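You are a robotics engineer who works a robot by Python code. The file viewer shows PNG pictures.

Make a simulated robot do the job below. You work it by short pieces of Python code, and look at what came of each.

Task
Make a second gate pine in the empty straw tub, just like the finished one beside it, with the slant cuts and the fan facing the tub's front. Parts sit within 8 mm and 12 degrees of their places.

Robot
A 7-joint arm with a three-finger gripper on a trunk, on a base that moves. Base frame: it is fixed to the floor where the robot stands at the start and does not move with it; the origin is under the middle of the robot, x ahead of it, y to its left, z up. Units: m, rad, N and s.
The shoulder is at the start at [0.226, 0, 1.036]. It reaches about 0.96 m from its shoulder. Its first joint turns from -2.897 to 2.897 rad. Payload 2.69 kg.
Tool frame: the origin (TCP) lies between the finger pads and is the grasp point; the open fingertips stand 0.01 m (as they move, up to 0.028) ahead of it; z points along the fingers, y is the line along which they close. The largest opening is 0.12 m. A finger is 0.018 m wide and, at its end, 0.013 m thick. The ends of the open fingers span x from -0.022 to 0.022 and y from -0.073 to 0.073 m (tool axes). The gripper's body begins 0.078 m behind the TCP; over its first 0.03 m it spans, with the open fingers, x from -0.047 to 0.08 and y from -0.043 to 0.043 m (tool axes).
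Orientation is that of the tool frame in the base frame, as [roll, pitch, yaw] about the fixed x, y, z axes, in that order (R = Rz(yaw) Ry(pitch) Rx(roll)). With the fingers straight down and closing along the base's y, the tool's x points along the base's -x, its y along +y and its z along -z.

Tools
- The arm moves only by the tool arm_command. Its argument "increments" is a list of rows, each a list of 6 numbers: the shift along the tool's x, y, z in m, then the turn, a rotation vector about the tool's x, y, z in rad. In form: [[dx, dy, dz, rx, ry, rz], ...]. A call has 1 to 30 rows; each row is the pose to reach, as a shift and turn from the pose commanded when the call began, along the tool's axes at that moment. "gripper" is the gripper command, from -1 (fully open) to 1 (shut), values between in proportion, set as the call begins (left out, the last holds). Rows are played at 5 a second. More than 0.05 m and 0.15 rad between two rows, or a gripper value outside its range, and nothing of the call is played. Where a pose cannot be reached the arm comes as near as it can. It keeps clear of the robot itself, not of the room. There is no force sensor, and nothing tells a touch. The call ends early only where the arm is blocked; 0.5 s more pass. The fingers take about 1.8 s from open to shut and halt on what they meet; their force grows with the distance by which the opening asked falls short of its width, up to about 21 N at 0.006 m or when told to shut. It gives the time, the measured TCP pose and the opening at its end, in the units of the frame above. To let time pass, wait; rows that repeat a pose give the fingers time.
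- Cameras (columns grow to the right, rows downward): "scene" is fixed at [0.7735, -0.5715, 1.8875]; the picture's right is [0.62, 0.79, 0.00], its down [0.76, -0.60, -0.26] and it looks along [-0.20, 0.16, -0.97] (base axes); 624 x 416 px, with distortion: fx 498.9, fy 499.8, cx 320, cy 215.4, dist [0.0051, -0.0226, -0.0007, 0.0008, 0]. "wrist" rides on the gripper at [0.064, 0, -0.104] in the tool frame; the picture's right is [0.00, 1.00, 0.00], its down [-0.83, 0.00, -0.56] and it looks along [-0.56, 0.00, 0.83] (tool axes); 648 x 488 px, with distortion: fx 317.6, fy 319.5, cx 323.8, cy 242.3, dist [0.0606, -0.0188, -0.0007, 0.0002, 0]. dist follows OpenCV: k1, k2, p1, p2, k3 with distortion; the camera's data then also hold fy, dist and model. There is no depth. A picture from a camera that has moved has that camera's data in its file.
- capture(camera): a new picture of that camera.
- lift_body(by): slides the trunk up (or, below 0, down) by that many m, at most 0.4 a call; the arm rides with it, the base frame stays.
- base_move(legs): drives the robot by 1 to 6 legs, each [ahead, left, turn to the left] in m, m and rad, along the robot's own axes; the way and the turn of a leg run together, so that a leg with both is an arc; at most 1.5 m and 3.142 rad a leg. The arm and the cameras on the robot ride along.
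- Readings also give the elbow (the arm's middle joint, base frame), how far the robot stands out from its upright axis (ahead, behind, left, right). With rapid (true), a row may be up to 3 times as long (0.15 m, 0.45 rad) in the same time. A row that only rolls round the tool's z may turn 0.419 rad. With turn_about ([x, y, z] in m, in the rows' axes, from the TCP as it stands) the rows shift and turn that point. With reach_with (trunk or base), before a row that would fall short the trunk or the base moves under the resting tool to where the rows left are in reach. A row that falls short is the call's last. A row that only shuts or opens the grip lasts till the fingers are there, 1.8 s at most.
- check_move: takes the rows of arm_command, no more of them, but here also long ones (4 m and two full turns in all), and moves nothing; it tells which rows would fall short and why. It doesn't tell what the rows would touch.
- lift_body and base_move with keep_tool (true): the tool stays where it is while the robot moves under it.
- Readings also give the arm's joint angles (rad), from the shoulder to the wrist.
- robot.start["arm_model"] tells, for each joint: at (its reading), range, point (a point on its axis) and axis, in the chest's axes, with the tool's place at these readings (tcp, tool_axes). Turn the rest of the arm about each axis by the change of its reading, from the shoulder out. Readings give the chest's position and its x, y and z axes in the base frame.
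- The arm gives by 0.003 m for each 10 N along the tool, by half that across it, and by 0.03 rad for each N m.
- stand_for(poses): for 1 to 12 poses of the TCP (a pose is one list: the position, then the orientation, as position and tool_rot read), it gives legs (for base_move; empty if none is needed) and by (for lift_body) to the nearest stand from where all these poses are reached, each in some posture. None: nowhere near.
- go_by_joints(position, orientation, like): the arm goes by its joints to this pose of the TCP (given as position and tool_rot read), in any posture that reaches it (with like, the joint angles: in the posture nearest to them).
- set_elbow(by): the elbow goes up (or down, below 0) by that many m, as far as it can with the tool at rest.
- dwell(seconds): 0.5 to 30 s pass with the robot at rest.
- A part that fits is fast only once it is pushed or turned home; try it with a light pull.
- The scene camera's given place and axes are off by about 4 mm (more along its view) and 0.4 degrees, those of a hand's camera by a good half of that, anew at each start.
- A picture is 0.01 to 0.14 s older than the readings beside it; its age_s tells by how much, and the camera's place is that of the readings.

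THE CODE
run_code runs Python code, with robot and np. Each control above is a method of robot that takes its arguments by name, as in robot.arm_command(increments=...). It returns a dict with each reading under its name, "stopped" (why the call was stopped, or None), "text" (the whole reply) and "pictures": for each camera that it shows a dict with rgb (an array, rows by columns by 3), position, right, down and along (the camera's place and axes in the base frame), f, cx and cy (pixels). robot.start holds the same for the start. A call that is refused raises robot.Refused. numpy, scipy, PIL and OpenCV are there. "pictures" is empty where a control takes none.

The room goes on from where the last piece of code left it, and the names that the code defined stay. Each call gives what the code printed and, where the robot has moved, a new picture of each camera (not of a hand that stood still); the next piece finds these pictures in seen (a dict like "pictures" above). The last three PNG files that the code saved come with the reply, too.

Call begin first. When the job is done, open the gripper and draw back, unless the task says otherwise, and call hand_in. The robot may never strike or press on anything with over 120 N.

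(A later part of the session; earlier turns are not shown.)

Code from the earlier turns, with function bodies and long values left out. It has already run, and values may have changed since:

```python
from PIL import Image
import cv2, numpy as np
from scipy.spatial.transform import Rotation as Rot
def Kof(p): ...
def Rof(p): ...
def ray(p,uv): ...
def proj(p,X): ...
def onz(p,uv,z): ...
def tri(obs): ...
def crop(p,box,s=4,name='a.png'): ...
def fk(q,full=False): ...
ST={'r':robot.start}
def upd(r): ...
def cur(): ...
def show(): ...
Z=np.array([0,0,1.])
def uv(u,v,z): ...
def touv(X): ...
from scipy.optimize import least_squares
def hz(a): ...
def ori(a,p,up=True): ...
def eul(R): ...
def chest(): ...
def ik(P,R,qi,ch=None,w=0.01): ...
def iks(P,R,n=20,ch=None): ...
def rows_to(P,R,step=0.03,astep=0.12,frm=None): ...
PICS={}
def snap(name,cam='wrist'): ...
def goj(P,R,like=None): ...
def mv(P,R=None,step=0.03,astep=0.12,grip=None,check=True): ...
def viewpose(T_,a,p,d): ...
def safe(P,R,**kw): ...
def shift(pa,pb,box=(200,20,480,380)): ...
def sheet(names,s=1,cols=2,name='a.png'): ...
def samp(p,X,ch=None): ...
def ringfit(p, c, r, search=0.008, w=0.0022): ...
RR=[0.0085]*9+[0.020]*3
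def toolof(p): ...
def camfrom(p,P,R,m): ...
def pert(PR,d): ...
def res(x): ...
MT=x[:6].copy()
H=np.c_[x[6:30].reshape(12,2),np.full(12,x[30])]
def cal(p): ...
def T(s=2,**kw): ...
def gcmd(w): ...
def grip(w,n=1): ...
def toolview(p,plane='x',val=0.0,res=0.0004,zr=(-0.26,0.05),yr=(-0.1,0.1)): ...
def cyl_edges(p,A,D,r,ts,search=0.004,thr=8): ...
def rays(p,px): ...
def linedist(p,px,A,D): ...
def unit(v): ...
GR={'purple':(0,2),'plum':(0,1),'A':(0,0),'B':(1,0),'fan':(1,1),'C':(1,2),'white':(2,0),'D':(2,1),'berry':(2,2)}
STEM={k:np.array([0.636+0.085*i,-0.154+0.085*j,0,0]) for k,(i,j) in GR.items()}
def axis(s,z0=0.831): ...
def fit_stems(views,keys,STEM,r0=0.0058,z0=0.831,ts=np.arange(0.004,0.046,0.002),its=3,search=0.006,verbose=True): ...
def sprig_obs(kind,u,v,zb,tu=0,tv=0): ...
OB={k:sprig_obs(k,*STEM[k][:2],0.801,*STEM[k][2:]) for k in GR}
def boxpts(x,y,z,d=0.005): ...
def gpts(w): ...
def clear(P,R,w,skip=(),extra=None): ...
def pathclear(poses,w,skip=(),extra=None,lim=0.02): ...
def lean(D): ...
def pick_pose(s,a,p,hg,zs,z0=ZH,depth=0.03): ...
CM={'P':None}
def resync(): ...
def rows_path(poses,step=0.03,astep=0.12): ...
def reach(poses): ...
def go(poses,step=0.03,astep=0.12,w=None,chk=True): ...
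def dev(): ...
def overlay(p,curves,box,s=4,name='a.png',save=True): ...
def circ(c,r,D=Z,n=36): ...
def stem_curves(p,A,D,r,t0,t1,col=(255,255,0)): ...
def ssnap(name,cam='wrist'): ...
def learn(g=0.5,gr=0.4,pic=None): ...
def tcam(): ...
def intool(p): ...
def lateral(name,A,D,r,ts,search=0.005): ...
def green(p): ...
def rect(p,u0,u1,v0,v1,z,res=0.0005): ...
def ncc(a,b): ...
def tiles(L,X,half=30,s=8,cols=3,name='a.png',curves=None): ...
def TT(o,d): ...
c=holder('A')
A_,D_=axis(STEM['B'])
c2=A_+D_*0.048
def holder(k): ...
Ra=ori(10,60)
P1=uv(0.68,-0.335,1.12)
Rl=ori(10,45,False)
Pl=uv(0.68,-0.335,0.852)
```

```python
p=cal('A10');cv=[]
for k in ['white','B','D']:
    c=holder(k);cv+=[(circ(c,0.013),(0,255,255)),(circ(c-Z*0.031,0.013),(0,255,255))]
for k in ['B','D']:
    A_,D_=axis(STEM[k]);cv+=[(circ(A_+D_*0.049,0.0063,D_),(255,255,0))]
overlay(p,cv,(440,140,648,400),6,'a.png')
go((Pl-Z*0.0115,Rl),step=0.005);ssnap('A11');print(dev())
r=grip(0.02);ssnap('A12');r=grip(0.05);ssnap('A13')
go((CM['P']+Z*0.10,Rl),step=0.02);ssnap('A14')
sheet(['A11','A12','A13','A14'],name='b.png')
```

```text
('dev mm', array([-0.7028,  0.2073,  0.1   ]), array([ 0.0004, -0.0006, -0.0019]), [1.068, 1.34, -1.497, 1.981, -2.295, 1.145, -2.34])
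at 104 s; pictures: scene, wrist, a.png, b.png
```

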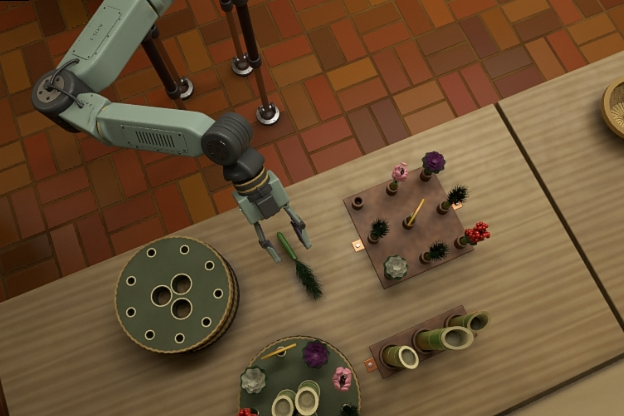

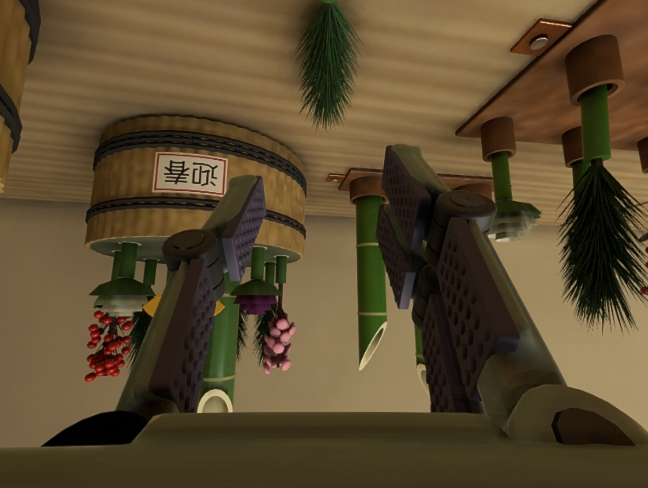

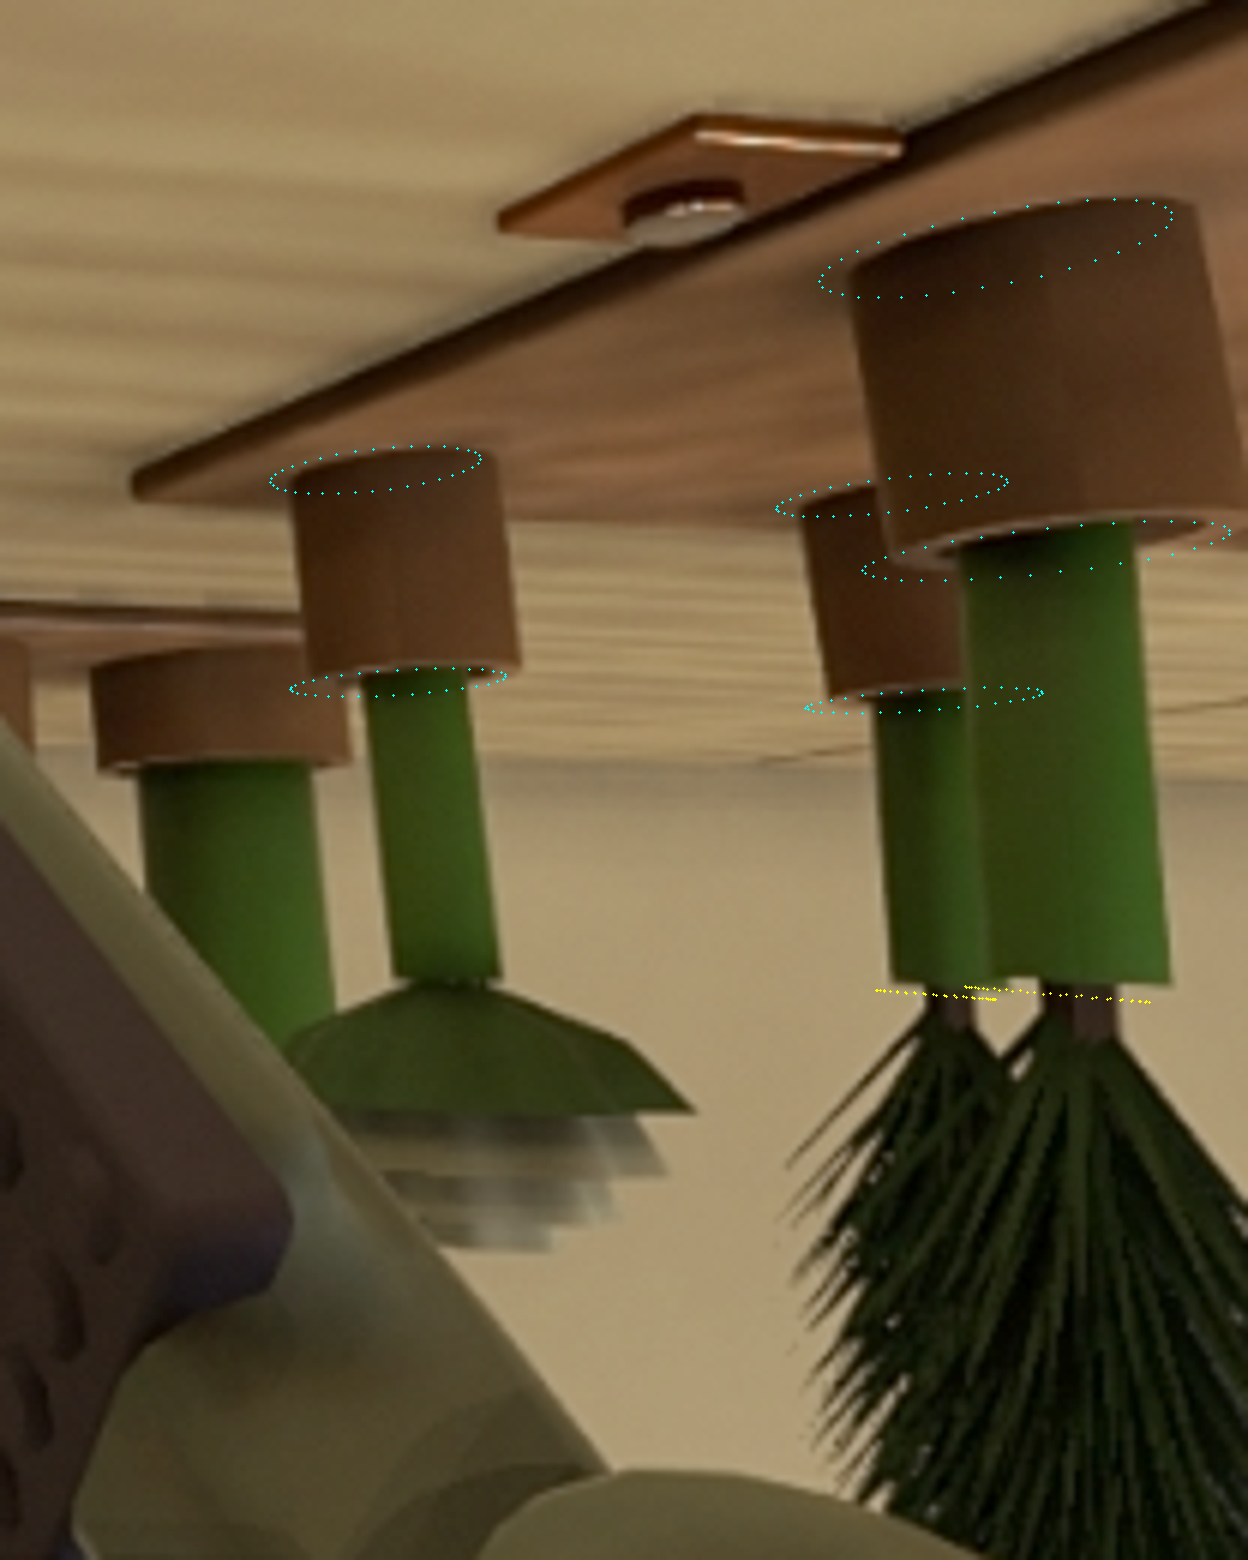

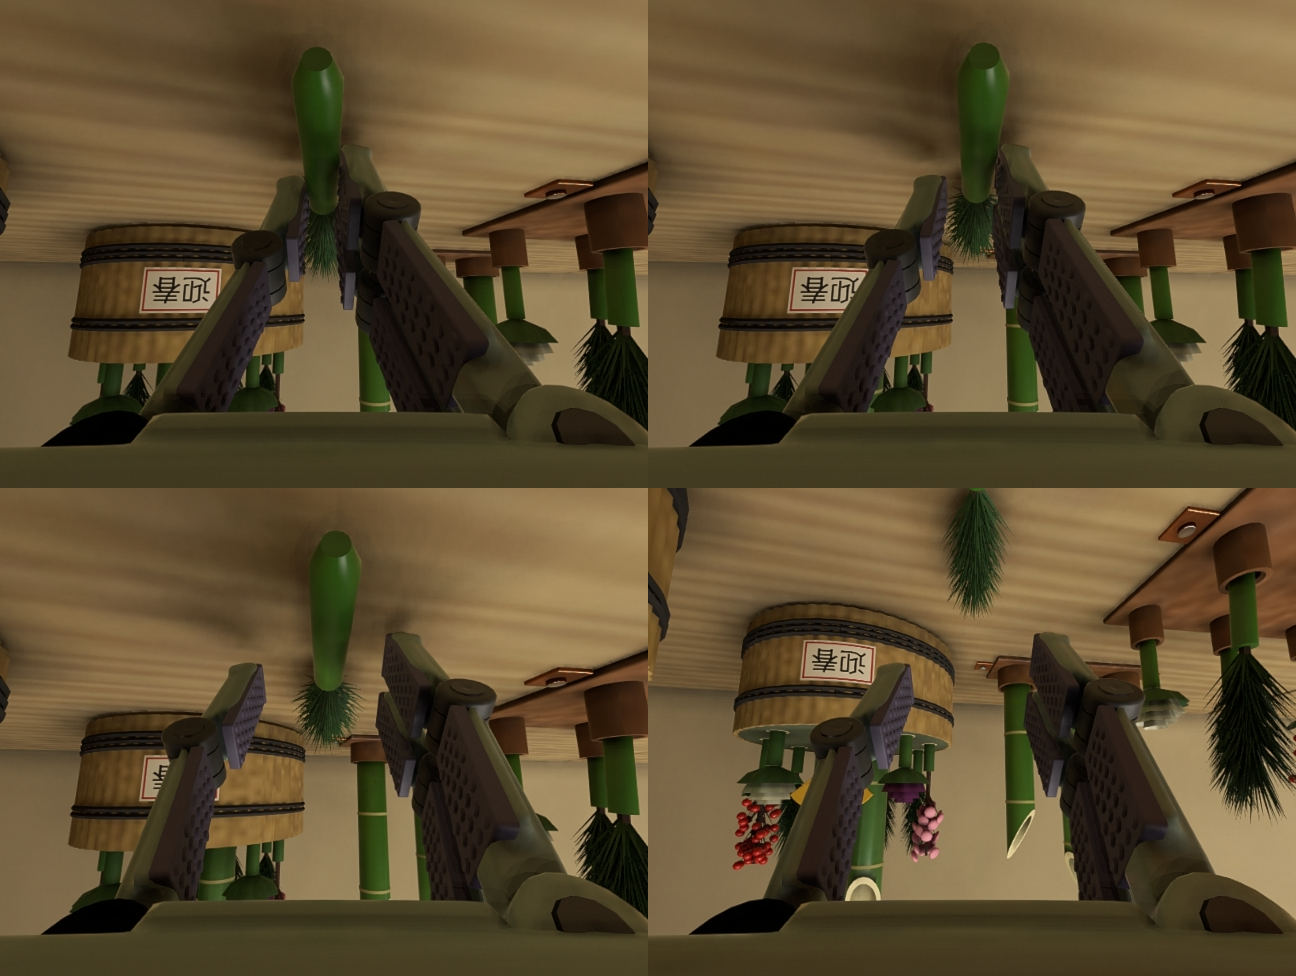

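```python
go((uv(0.68,-0.335,1.0),ori(10,60,False)));Pq=CM['P']
go((Pq,ori(10,60)@Rot.from_rotvec([0,0,-np.pi/2]).as_matrix()),astep=0.14);go((Pq,ori(10,60)),astep=0.14,w=0.12);learn()
Tp=uv(0.66,-0.34,0.815)
for n,(a,p_,d) in dict(L1=(10,50,0.24),L2=(60,25,0.26),L3=(-25,35,0.26)).items():
    ps=viewpose(Tp,a,p_,d);print(n,touv(ps[0]),pathclear([(CM['P'],CM['R']),ps],0.12,lim=0.04),reach([ps])[0])
```

```text
L1 [ 0.6518 -0.3414  0.9328] {} True
L2 [ 0.6262 -0.3986  0.9353] {'tub': 10.9} True
L3 [ 0.6186 -0.3207  0.9452] {} True
at 111 s; pictures: scene, wrist
```

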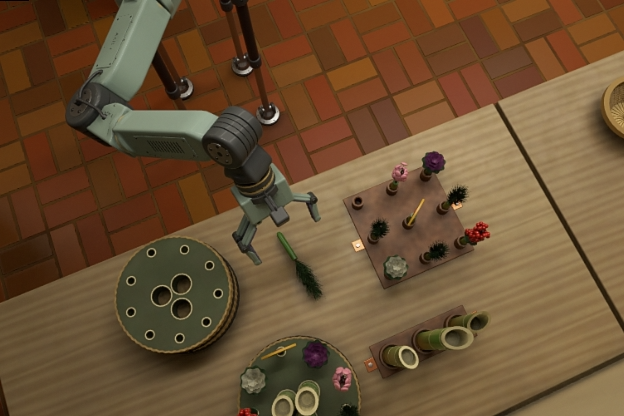

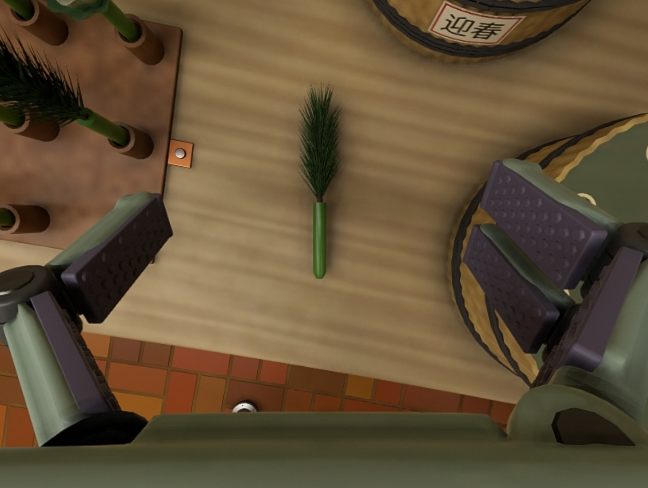

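```python
for n,(a,p_,d) in dict(L2=(75,22,0.31),L1=(10,50,0.24),L3=(-40,25,0.30)).items():
    ps=viewpose(Tp,a,p_,d);c=pathclear([(CM['P'],CM['R']),ps],0.07,lim=0.04);ok=reach([ps])[0];print(n,touv(ps[0]),c,ok)
    if ok and (not c or min(c.values())>12): go(ps,w=0.07);ssnap(n);learn(pic=n)
o=tiles([n for n in['L1','L2','L3'] if n in PICS],uv(0.66,-0.34,0.815),75,4)
```

```text
L2 [ 0.6336 -0.4385  0.9729] {'tub': 38.6} True
L1 [ 0.6518 -0.3414  0.9328] {'tub': 31.4} True
L3 [ 0.5923 -0.2832  0.9695] {} True
at 120 s; pictures: scene, wrist, a.png
```

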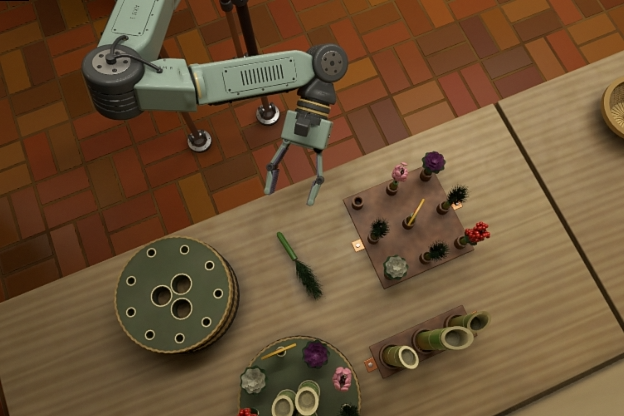

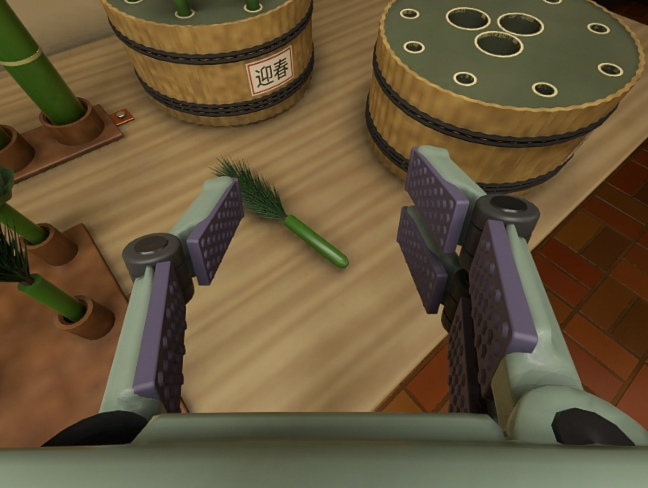

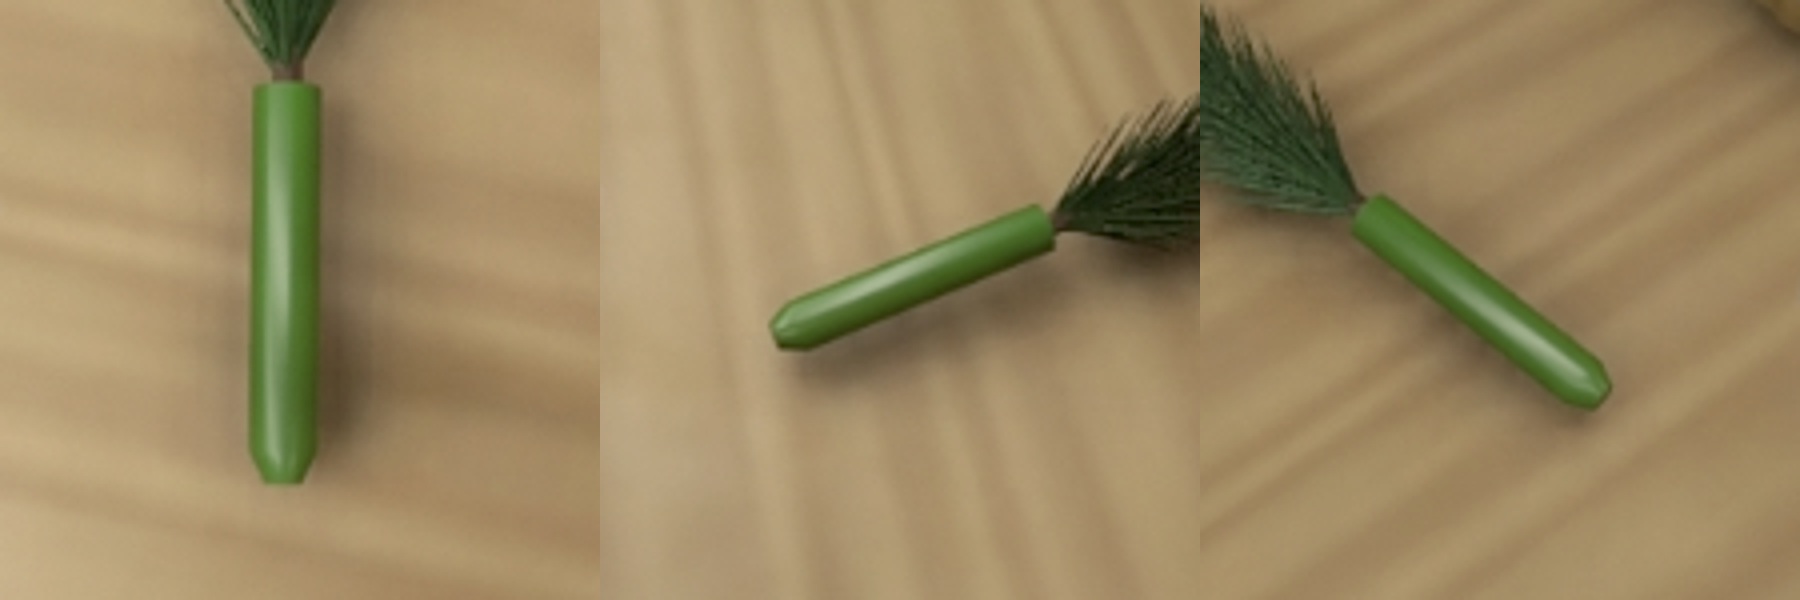

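```python
b=TT(o,{'L1':(283,483),'L2':(777,334),'L3':(1600,396)});t=TT(o,{'L1':(287,85),'L2':(1047,227),'L3':(1368,215)});print(b,t,np.linalg.norm(t[0]-b[0]),unit(t[0]-b[0]))
```

```text
(array([ 0.6275, -0.3414,  0.8149]), array([0.0007, 0.0008, 0.0004])) (array([ 0.6991, -0.3294,  0.8178]), array([0.0001, 0.0007, 0.0008])) 0.0725782590448812 [0.9855 0.1654 0.0388]
at 120 s; pictures: none, as the robot has not moved
```

```python
Bw=uv(*b[0]);Tw=uv(*t[0]);Dw=unit(Tw-Bw)
def lying_pose(B,D,p,hg,zs):
    y=unit(np.cross(D,Z));n=np.cross(D,y)  # n points down
    p=np.radians(p);x=D*np.cos(p)+n*np.sin(p);z=-D*np.sin(p)+n*np.cos(p);R=np.array([x,np.cross(z,x),z]).T
    return B+D*hg-z*zs,R
Pg,Rg=lying_pose(Bw,Dw,16,0.047,0.0195);print(touv(Pg),touv(Rg.T),clear(Pg,Rg,0.03))
ps=[(Pg+Z*0.12,ori(10,70)),(Pg+Z*0.05,Rg),(Pg+Z*0.022,Rg)]
print(reach(ps+[(Pg,Rg)]),pathclear([(CM['P'],CM['R'])]+ps,0.04))
```

```text
[ 0.6784 -0.3328  0.8357] [[ 0.9578  0.1607 -0.2381]
 [ 0.1655 -0.9862 -0.    ]
 [-0.2349 -0.0394 -0.9712]] {'purple': np.float64(0.28007014988908024), 'plum': np.float64(0.18571136421289458), 'B': np.float64(0.09043273850116046), 'fan': np.float64(0.1748885552439715), 'C': np.float64(0.25159727205720445), 'white': np.float64(0.11226970940649458), 'D': np.float64(0.17487029685974284), 'berry': np.float64(0.25632546361834335), 'holders': np.float64(0.1298067336916942), 'table': np.float64(0.0012641711193829286), 'tub': np.float64(0.08263442205860355), 'model': np.float64(0.06302210384198664), 'tall': np.float64(0.18244968143951265), 'mid': np.float64(0.15762058335294815), 'short': np.float64(0.24592678928468703)}
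(True, 'every row is in reach') {}
at 120 s; pictures: scene, wrist
```

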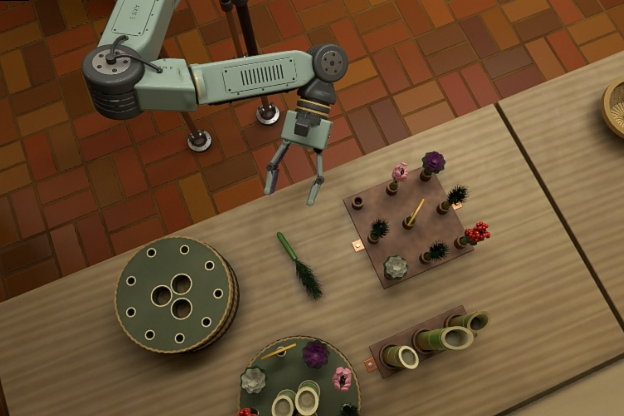

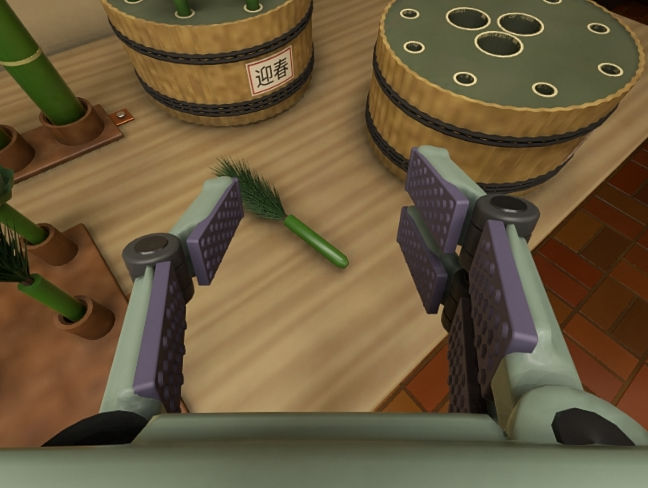

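```python
Pg,Rg=lying_pose(Bw,Dw,15,0.047,0.020)
go([(Pg+Z*0.12,ori(10,70)),(Pg+Z*0.05,Rg)],w=0.034);learn();go((Pg+Z*0.02,Rg),step=0.015);p=ssnap('L4');print(dev());learn(pic='L4')
Pt,Rt=toolof(PICS['L4']);At=Rt.T@(Bw+Dw*0.047-Pt);Dt=Rt.T@Dw;print(At,Dt,lateral('L4',At,Dt,0.0062,np.arange(-0.035,0.02,0.002)))
overlay(p,stem_curves(p,Bw,Dw,0.0063,0.007,0.0725)+[(circ(Bw,0.0035,Dw),(255,0,0))],(220,80,440,330),5);
```

```text
('dev mm', array([ 0.3442,  0.7926, -0.3634]), array([-0.0011,  0.0051,  0.0009]), [0.483, 1.681, -1.607, 0.976, -1.386, 1.817, 0.342])
[0.0037 0.0004 0.0399] [ 0.9654 -0.0004 -0.2608] None
at 125 s; pictures: scene, wrist, a.png
```

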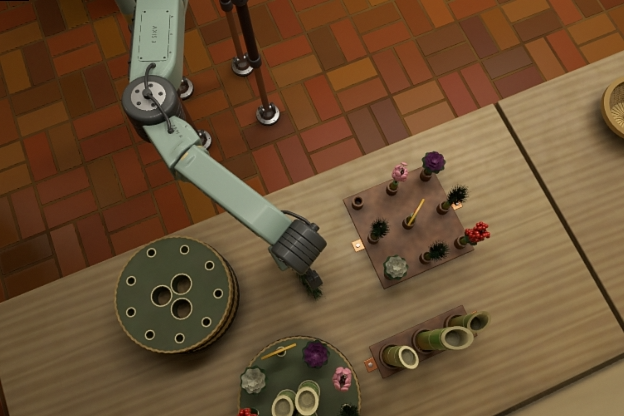

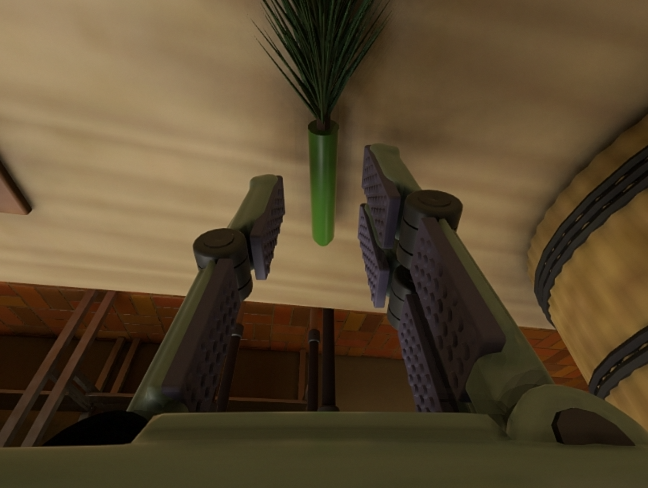

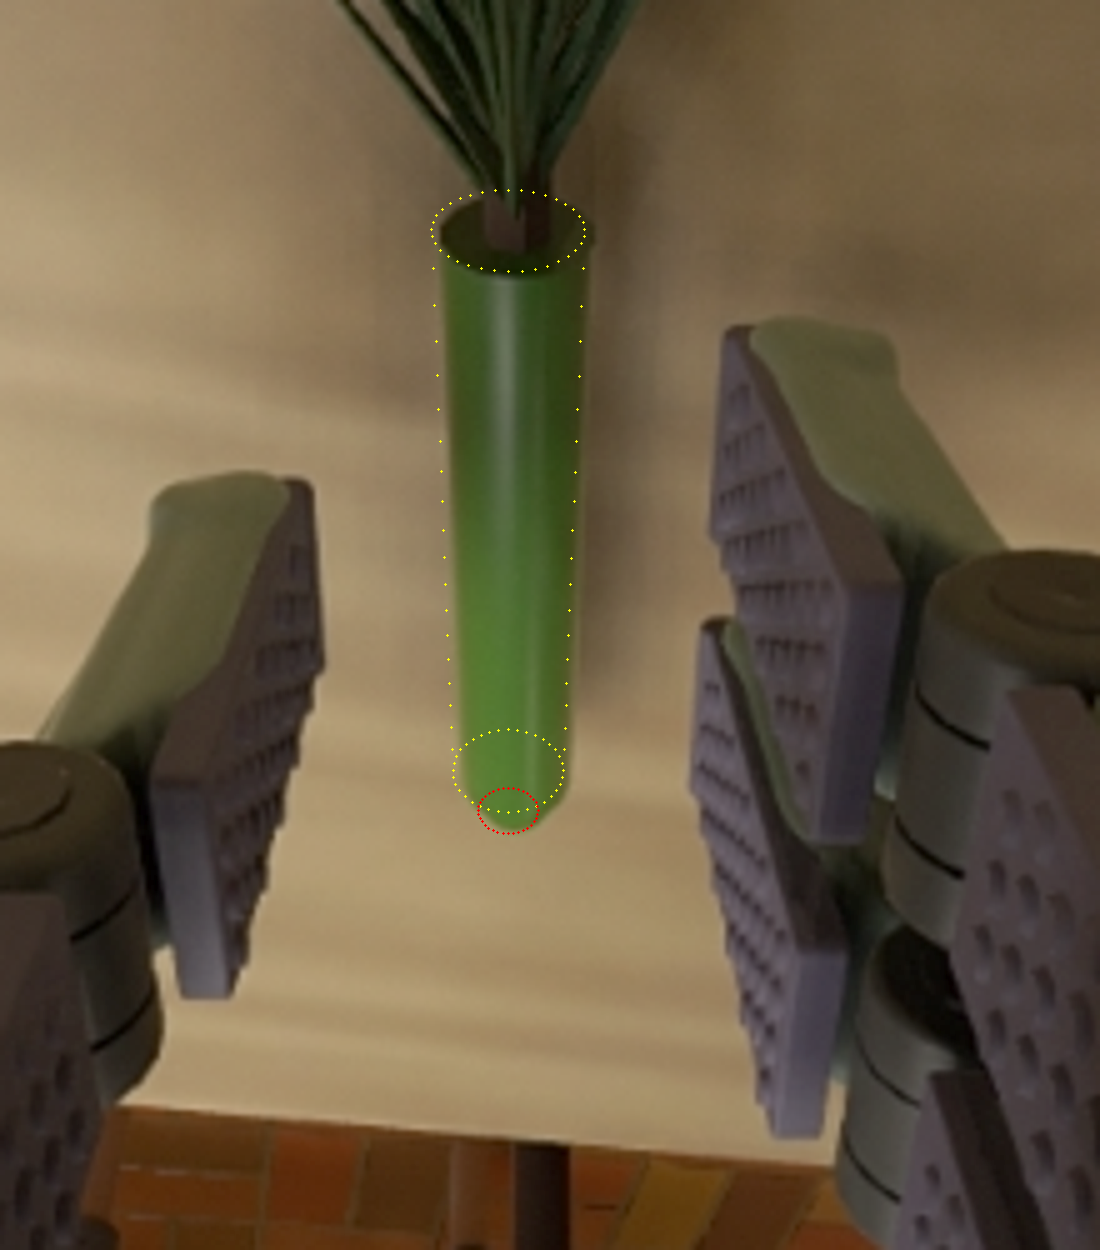

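```python
go((Pg,Rg),step=0.007);ssnap('L5');print(dev())
r=grip(0.0);ssnap('L6');print(ST['r']['opening'])
go((Pg+Z*0.03,Rg),step=0.01);ssnap('L7');upd(robot.dwell(seconds=4));snap('L8');print(ST['r']['opening'])
box=(270,100,380,320)
Image.fromarray(np.hstack([overlay(PICS[n],[],box,4,save=False) for n in('L5','L6','L7','L8')])).save('a.png')
```

```text
('dev mm', array([ 0.8669,  0.0009, -0.1634]), array([-0.0011,  0.0051,  0.0009]), [0.489, 1.655, -1.621, 0.983, -1.4, 1.789, 0.34])
0.0128
0.0128
at 133 s; pictures: scene, wrist, a.png
```

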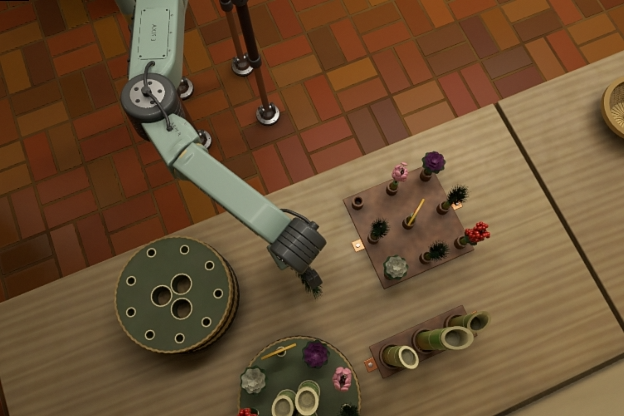

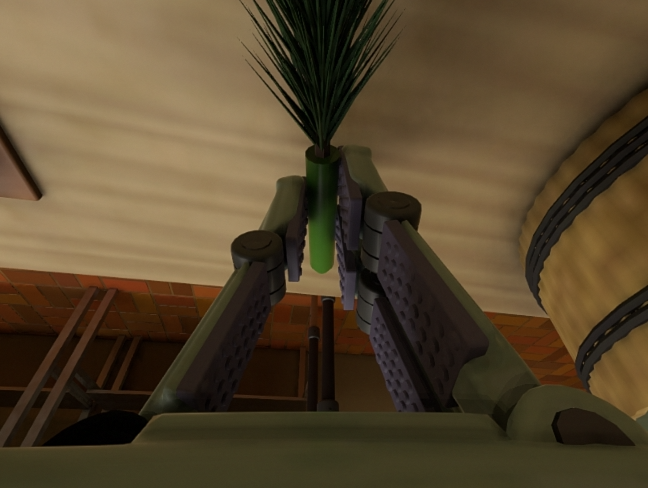

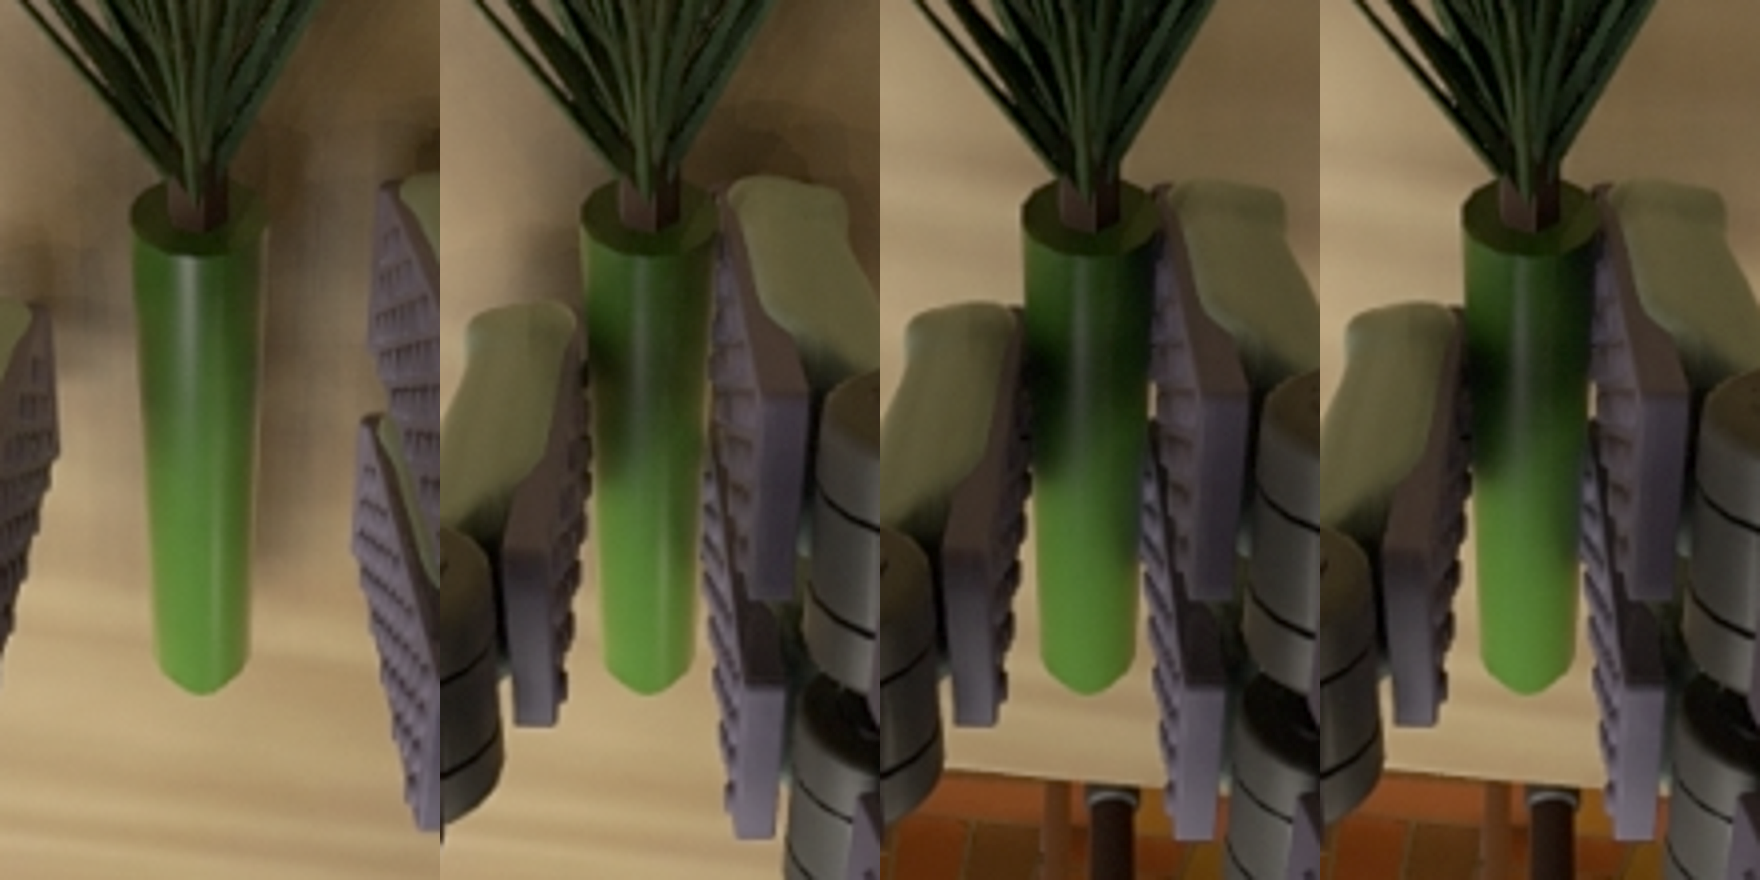

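```python
def inhand_curves(p,B,D,L=0.0725,r=0.0064):
    return stem_curves(p,B,D,r,0.007,L)+[(circ(B,0.0035,D),(255,0,0))]
def pnp(name,js=range(12),minscore=0.55,verbose=True):
    p=PICS[name];TPn=toolof(p);q=cal(name);ob={}
    for j in js:
        px=proj(q,H[j])[0]
        if not(10<px[0]<638 and 10<px[1]<405): continue
        f=ringfit(q,H[j],RR[j],search=0.004)
        if f and f['score']>minscore and f['n']>=50 and f['e']<0.00012: ob[j]=f
    js=list(ob)
    if not js: print('no rings');return TPn
    def fr(d):
        q=camfrom(p,*pert(TPn,d),MT);return np.r_[((proj(q,H[js])-np.array([ob[j]['uv'] for j in js]))/0.15).ravel(),d[:3]/0.001,d[3:]/0.003]
    s=least_squares(fr,np.zeros(6),x_scale=0.001,loss='soft_l1',f_scale=2)
    if verbose:print('pnp',js,'d',touv(s.x[:3])*1000,s.x[3:],'rms px',np.sqrt(np.mean(s.fun[:-6]**2))*0.15)
    return pert(TPn,s.x)
def upright(a,p,Dt):
    R0=ori(a,p);return lean(R0@Dt).T@R0
def place_pose(X,R,Bt): return X-R@Bt,R
Pt,Rt=toolof(PICS['L5']);Bt=Rt.T@(Bw-Pt);Dt=Rt.T@Dw;print(Bt,Dt)
q=intool('L8');print(proj(q,Bt+Dt*0.0725),proj(q,circ(Bt,0.0035,Dt))[:,1].max(),proj(q,Bt))
overlay(q,inhand_curves(q,Bt,Dt),(280,120,370,300),7,'a.png')
R4=upright(20,15,Dt);ps=[(CM['P']+Z*0.10,ori(10,70)),(uv(0.70,-0.38,1.03),ori(15,30)),place_pose(H[4]+Z*0.05,R4,Bt),place_pose(H[4]+Z*0.015,R4,Bt)]
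print(pathclear([(CM['P'],CM['R'])]+ps,0.013,extra=Bt+Dt*np.linspace(0,0.18,19)[:,None],lim=0.04),reach(ps))
```

```text
[-0.0459 -0.0002  0.0331] [ 0.965   0.0003 -0.2624]
[[319.4287 151.4041]] 273.0751937598155 [[319.8924 267.7831]]
{'tub': 15.0, 'table': 32.1} (True, 'every row is in reach')
at 133 s; pictures: scene, wrist, a.png
```

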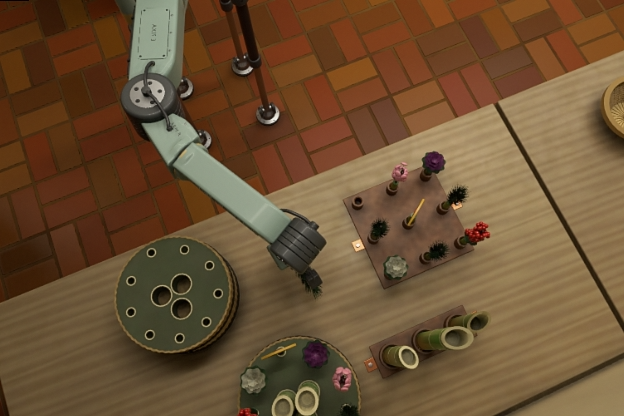

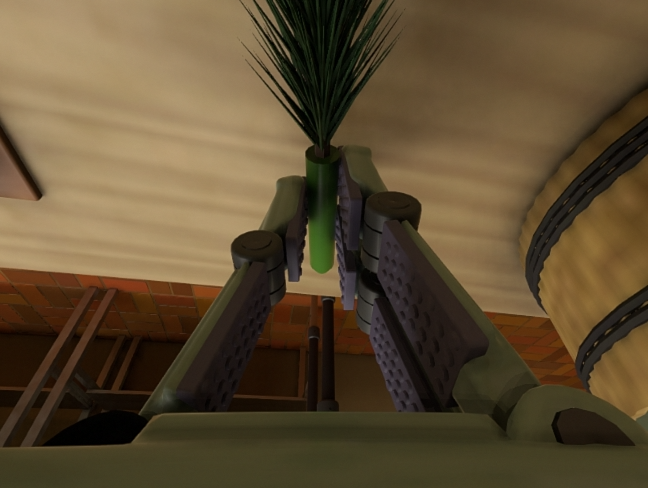

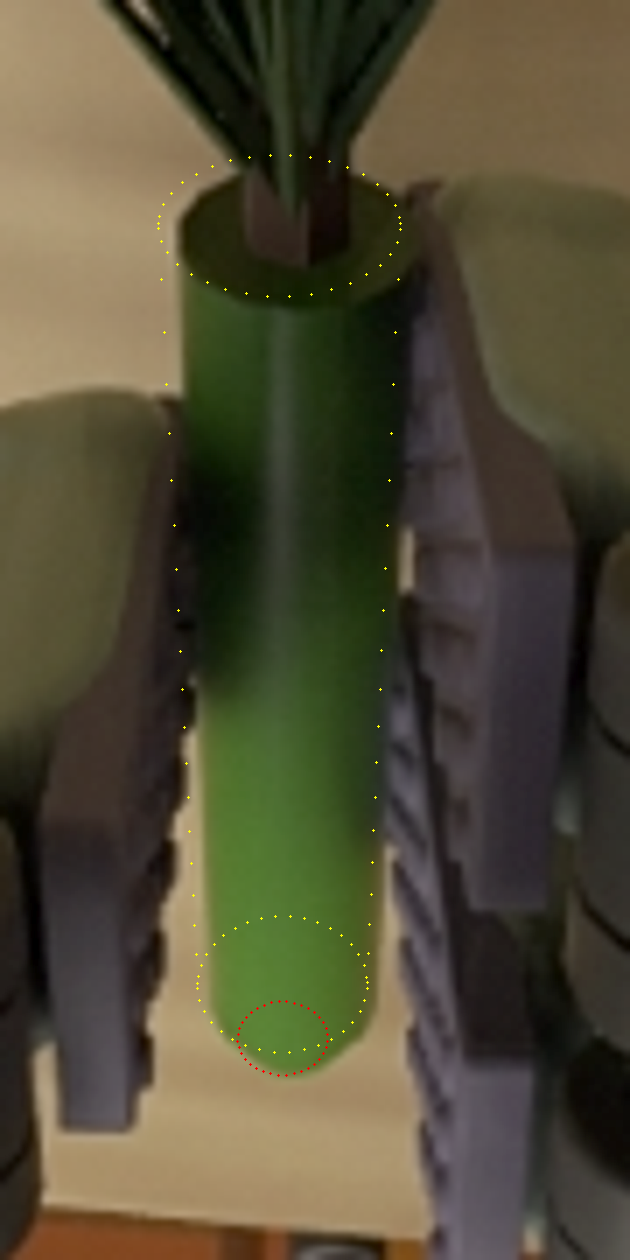

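```python
Bt=np.array([-0.0461,0.0006,0.0330]);Dt=unit([0.964,0,-0.266])
R4=upright(20,15,Dt);ps=[(CM['P']+Z*0.10,ori(10,70)),(uv(0.70,-0.38,1.03),ori(15,30)),place_pose(H[4]+Z*0.05,R4,Bt)]
go(ps,step=0.025,astep=0.09);learn();go(place_pose(H[4]+Z*0.015,R4,Bt),step=0.015);ssnap('P1');print(dev(),ST['r']['opening'])
def report(name,j,Bt,Dt,box=(250,130,400,330),curves=None,out='a.png',s=6,**kw):
    Pt,Rt=pnp(name,**kw);B=Pt+Rt@Bt;D=Rt@Dt;print('tip-hole mm',touv(B-H[j])*1000,'tilt',touv(D)[:2])
    q=camfrom(PICS[name],Pt,Rt,MT)
    if out: overlay(q,(curves or inhand_curves)(q,B,D)+[(circ(H[i],RR[i]-0.0012),(0,255,255)) for i in range(12)],box,s,out)
    return Pt,Rt
Pt,Rt=report('P1',4,Bt,Dt)
```

```text
('dev mm', array([-0.1491, -0.1968,  0.9358]), array([-0.0016, -0.0046,  0.0034]), [1.339, 1.314, -1.293, 1.63, -1.593, 0.562, -0.229]) 0.0128
pnp [4] d [0.3834 0.5975 0.3606] [ 0.0003 -0.0004  0.0001] rms px 0.00710906158817988
tip-hole mm [-0.0464  0.5565 16.3249] tilt [-0.0044  0.0004]
at 140 s; pictures: scene, wrist, a.png
```

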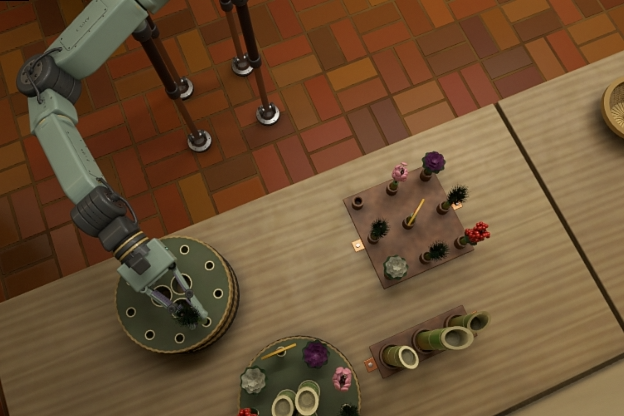

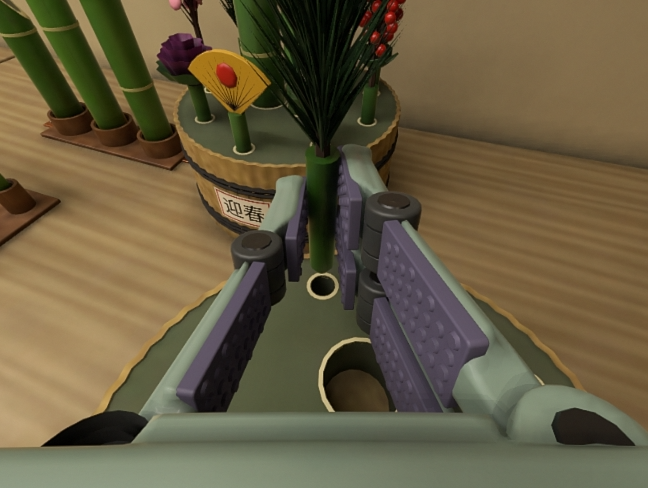

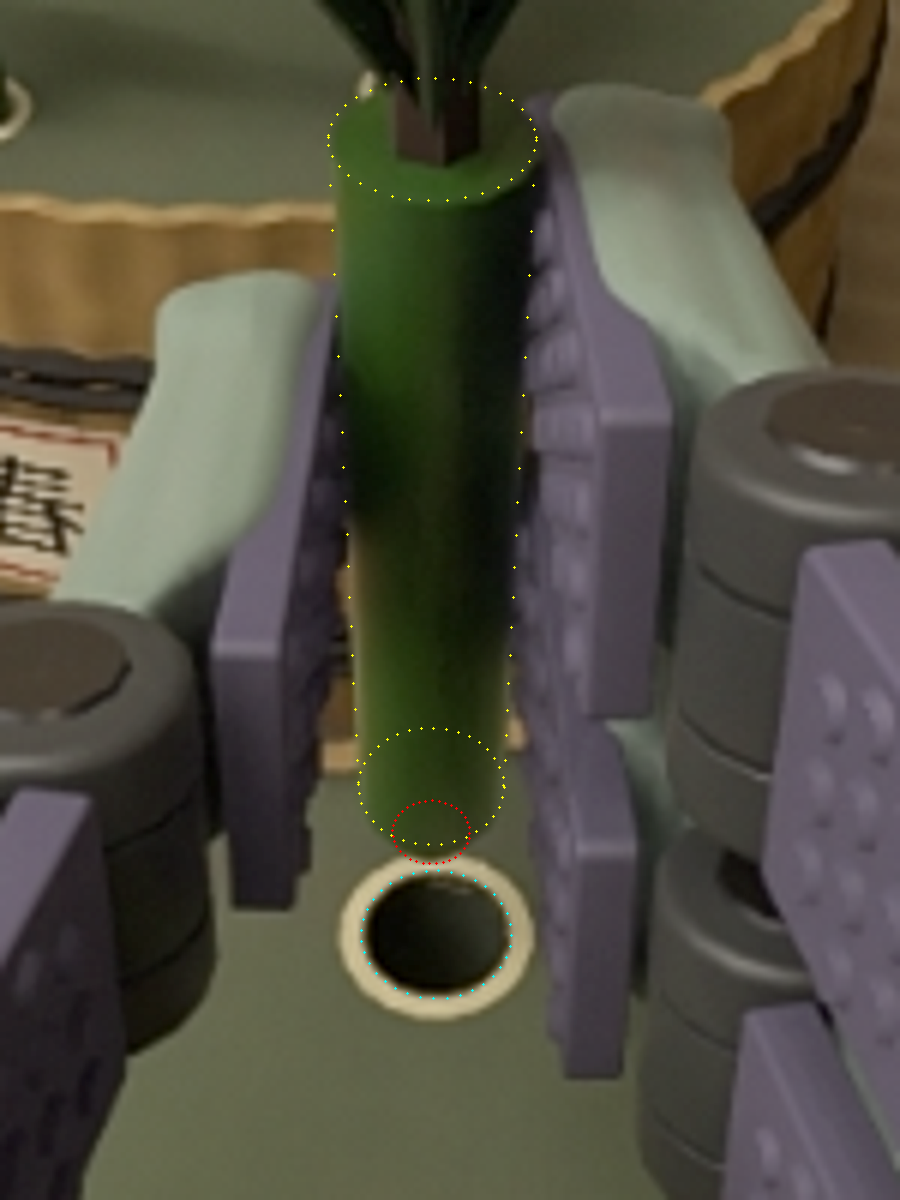

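```python
def adopt(Pt,Rt,gr=0.5):
    CM['P']=Pt;CM['R']=Rot.from_rotvec(gr*Rot.from_matrix(Rt@CM['R'].T).as_rotvec()).as_matrix()@CM['R']
adopt(Pt,Rt,1.0)
go([place_pose(H[4]+Z*0.008,R4,Bt),place_pose(H[4]-Z*0.003,R4,Bt)],step=0.004);ssnap('P2');print(dev())
Pt,Rt=report('P2',4,Bt,Dt,minscore=0.3)
```

```text
('dev mm', array([-0.5146, -1.537 , -1.6642]), array([0.0038, 0.0019, 0.0028]), [1.342, 1.285, -1.314, 1.625, -1.597, 0.552, -0.253])
no rings
tip-hole mm [-0.4161 -1.1696 -4.813 ] tilt [ 0.0038 -0.0025]
at 142 s; pictures: scene, wrist, a.png
```

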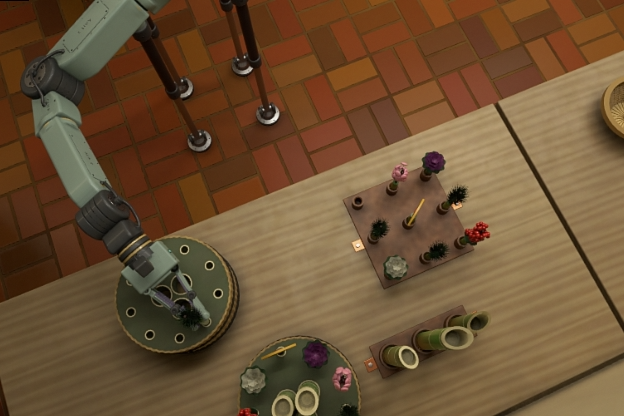

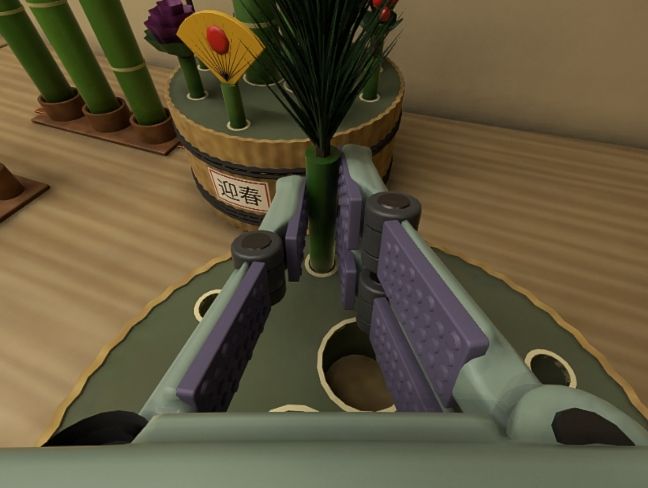

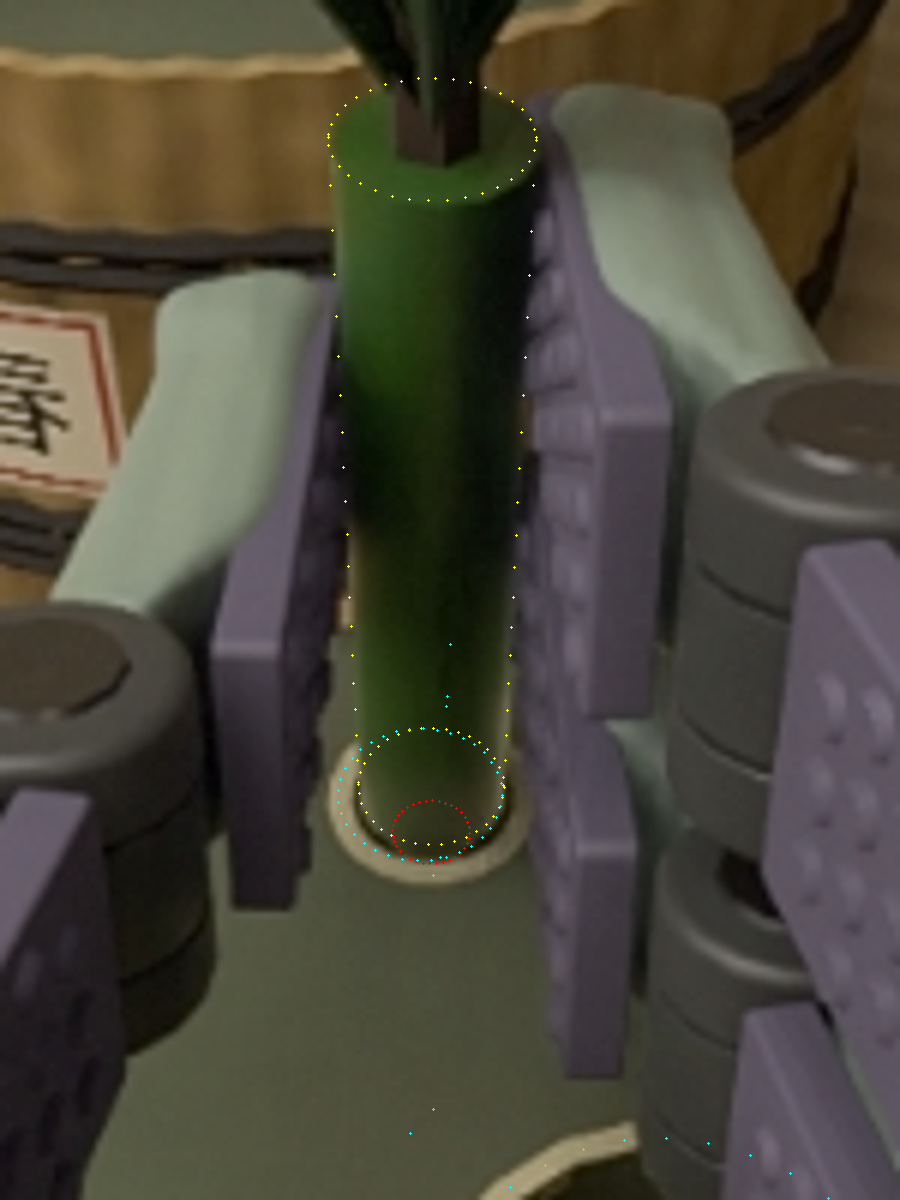

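```python
go(place_pose(H[4]-Z*0.020,R4,Bt),step=0.004);ssnap('P3');print(dev(),ST['r']['opening'])
grip(0.020);ssnap('P4');grip(0.036);ssnap('P5')
go([(CM['P']-hz(20)*0.045+Z*0.003,R4),(CM['P']-hz(20)*0.08+Z*0.05,R4)],step=0.015);ssnap('P6')
box=(260,90,390,330)
Image.fromarray(np.hstack([overlay(PICS[n],[],box,4,save=False) for n in('P3','P4','P5')])).save('a.png')
p=camfrom(PICS['P6'],*pnp('P6'),MT);Bs=H[4]-Z*0.04
overlay(p,stem_curves(p,Bs,Z,0.0063,0.04,0.0725),(230,20,420,240),5,'b.png');
```

```text
('dev mm', array([-0.7924, -0.8868, -0.5642]), array([0.0042, 0.0029, 0.0027]), [1.346, 1.257, -1.33, 1.623, -1.604, 0.538, -0.274]) 0.0128
pnp [10] d [1.1041 0.4355 0.5827] [ 0.0002 -0.0008 -0.0001] rms px 0.010781483962076033
at 148 s; pictures: scene, wrist, a.png, b.png
```

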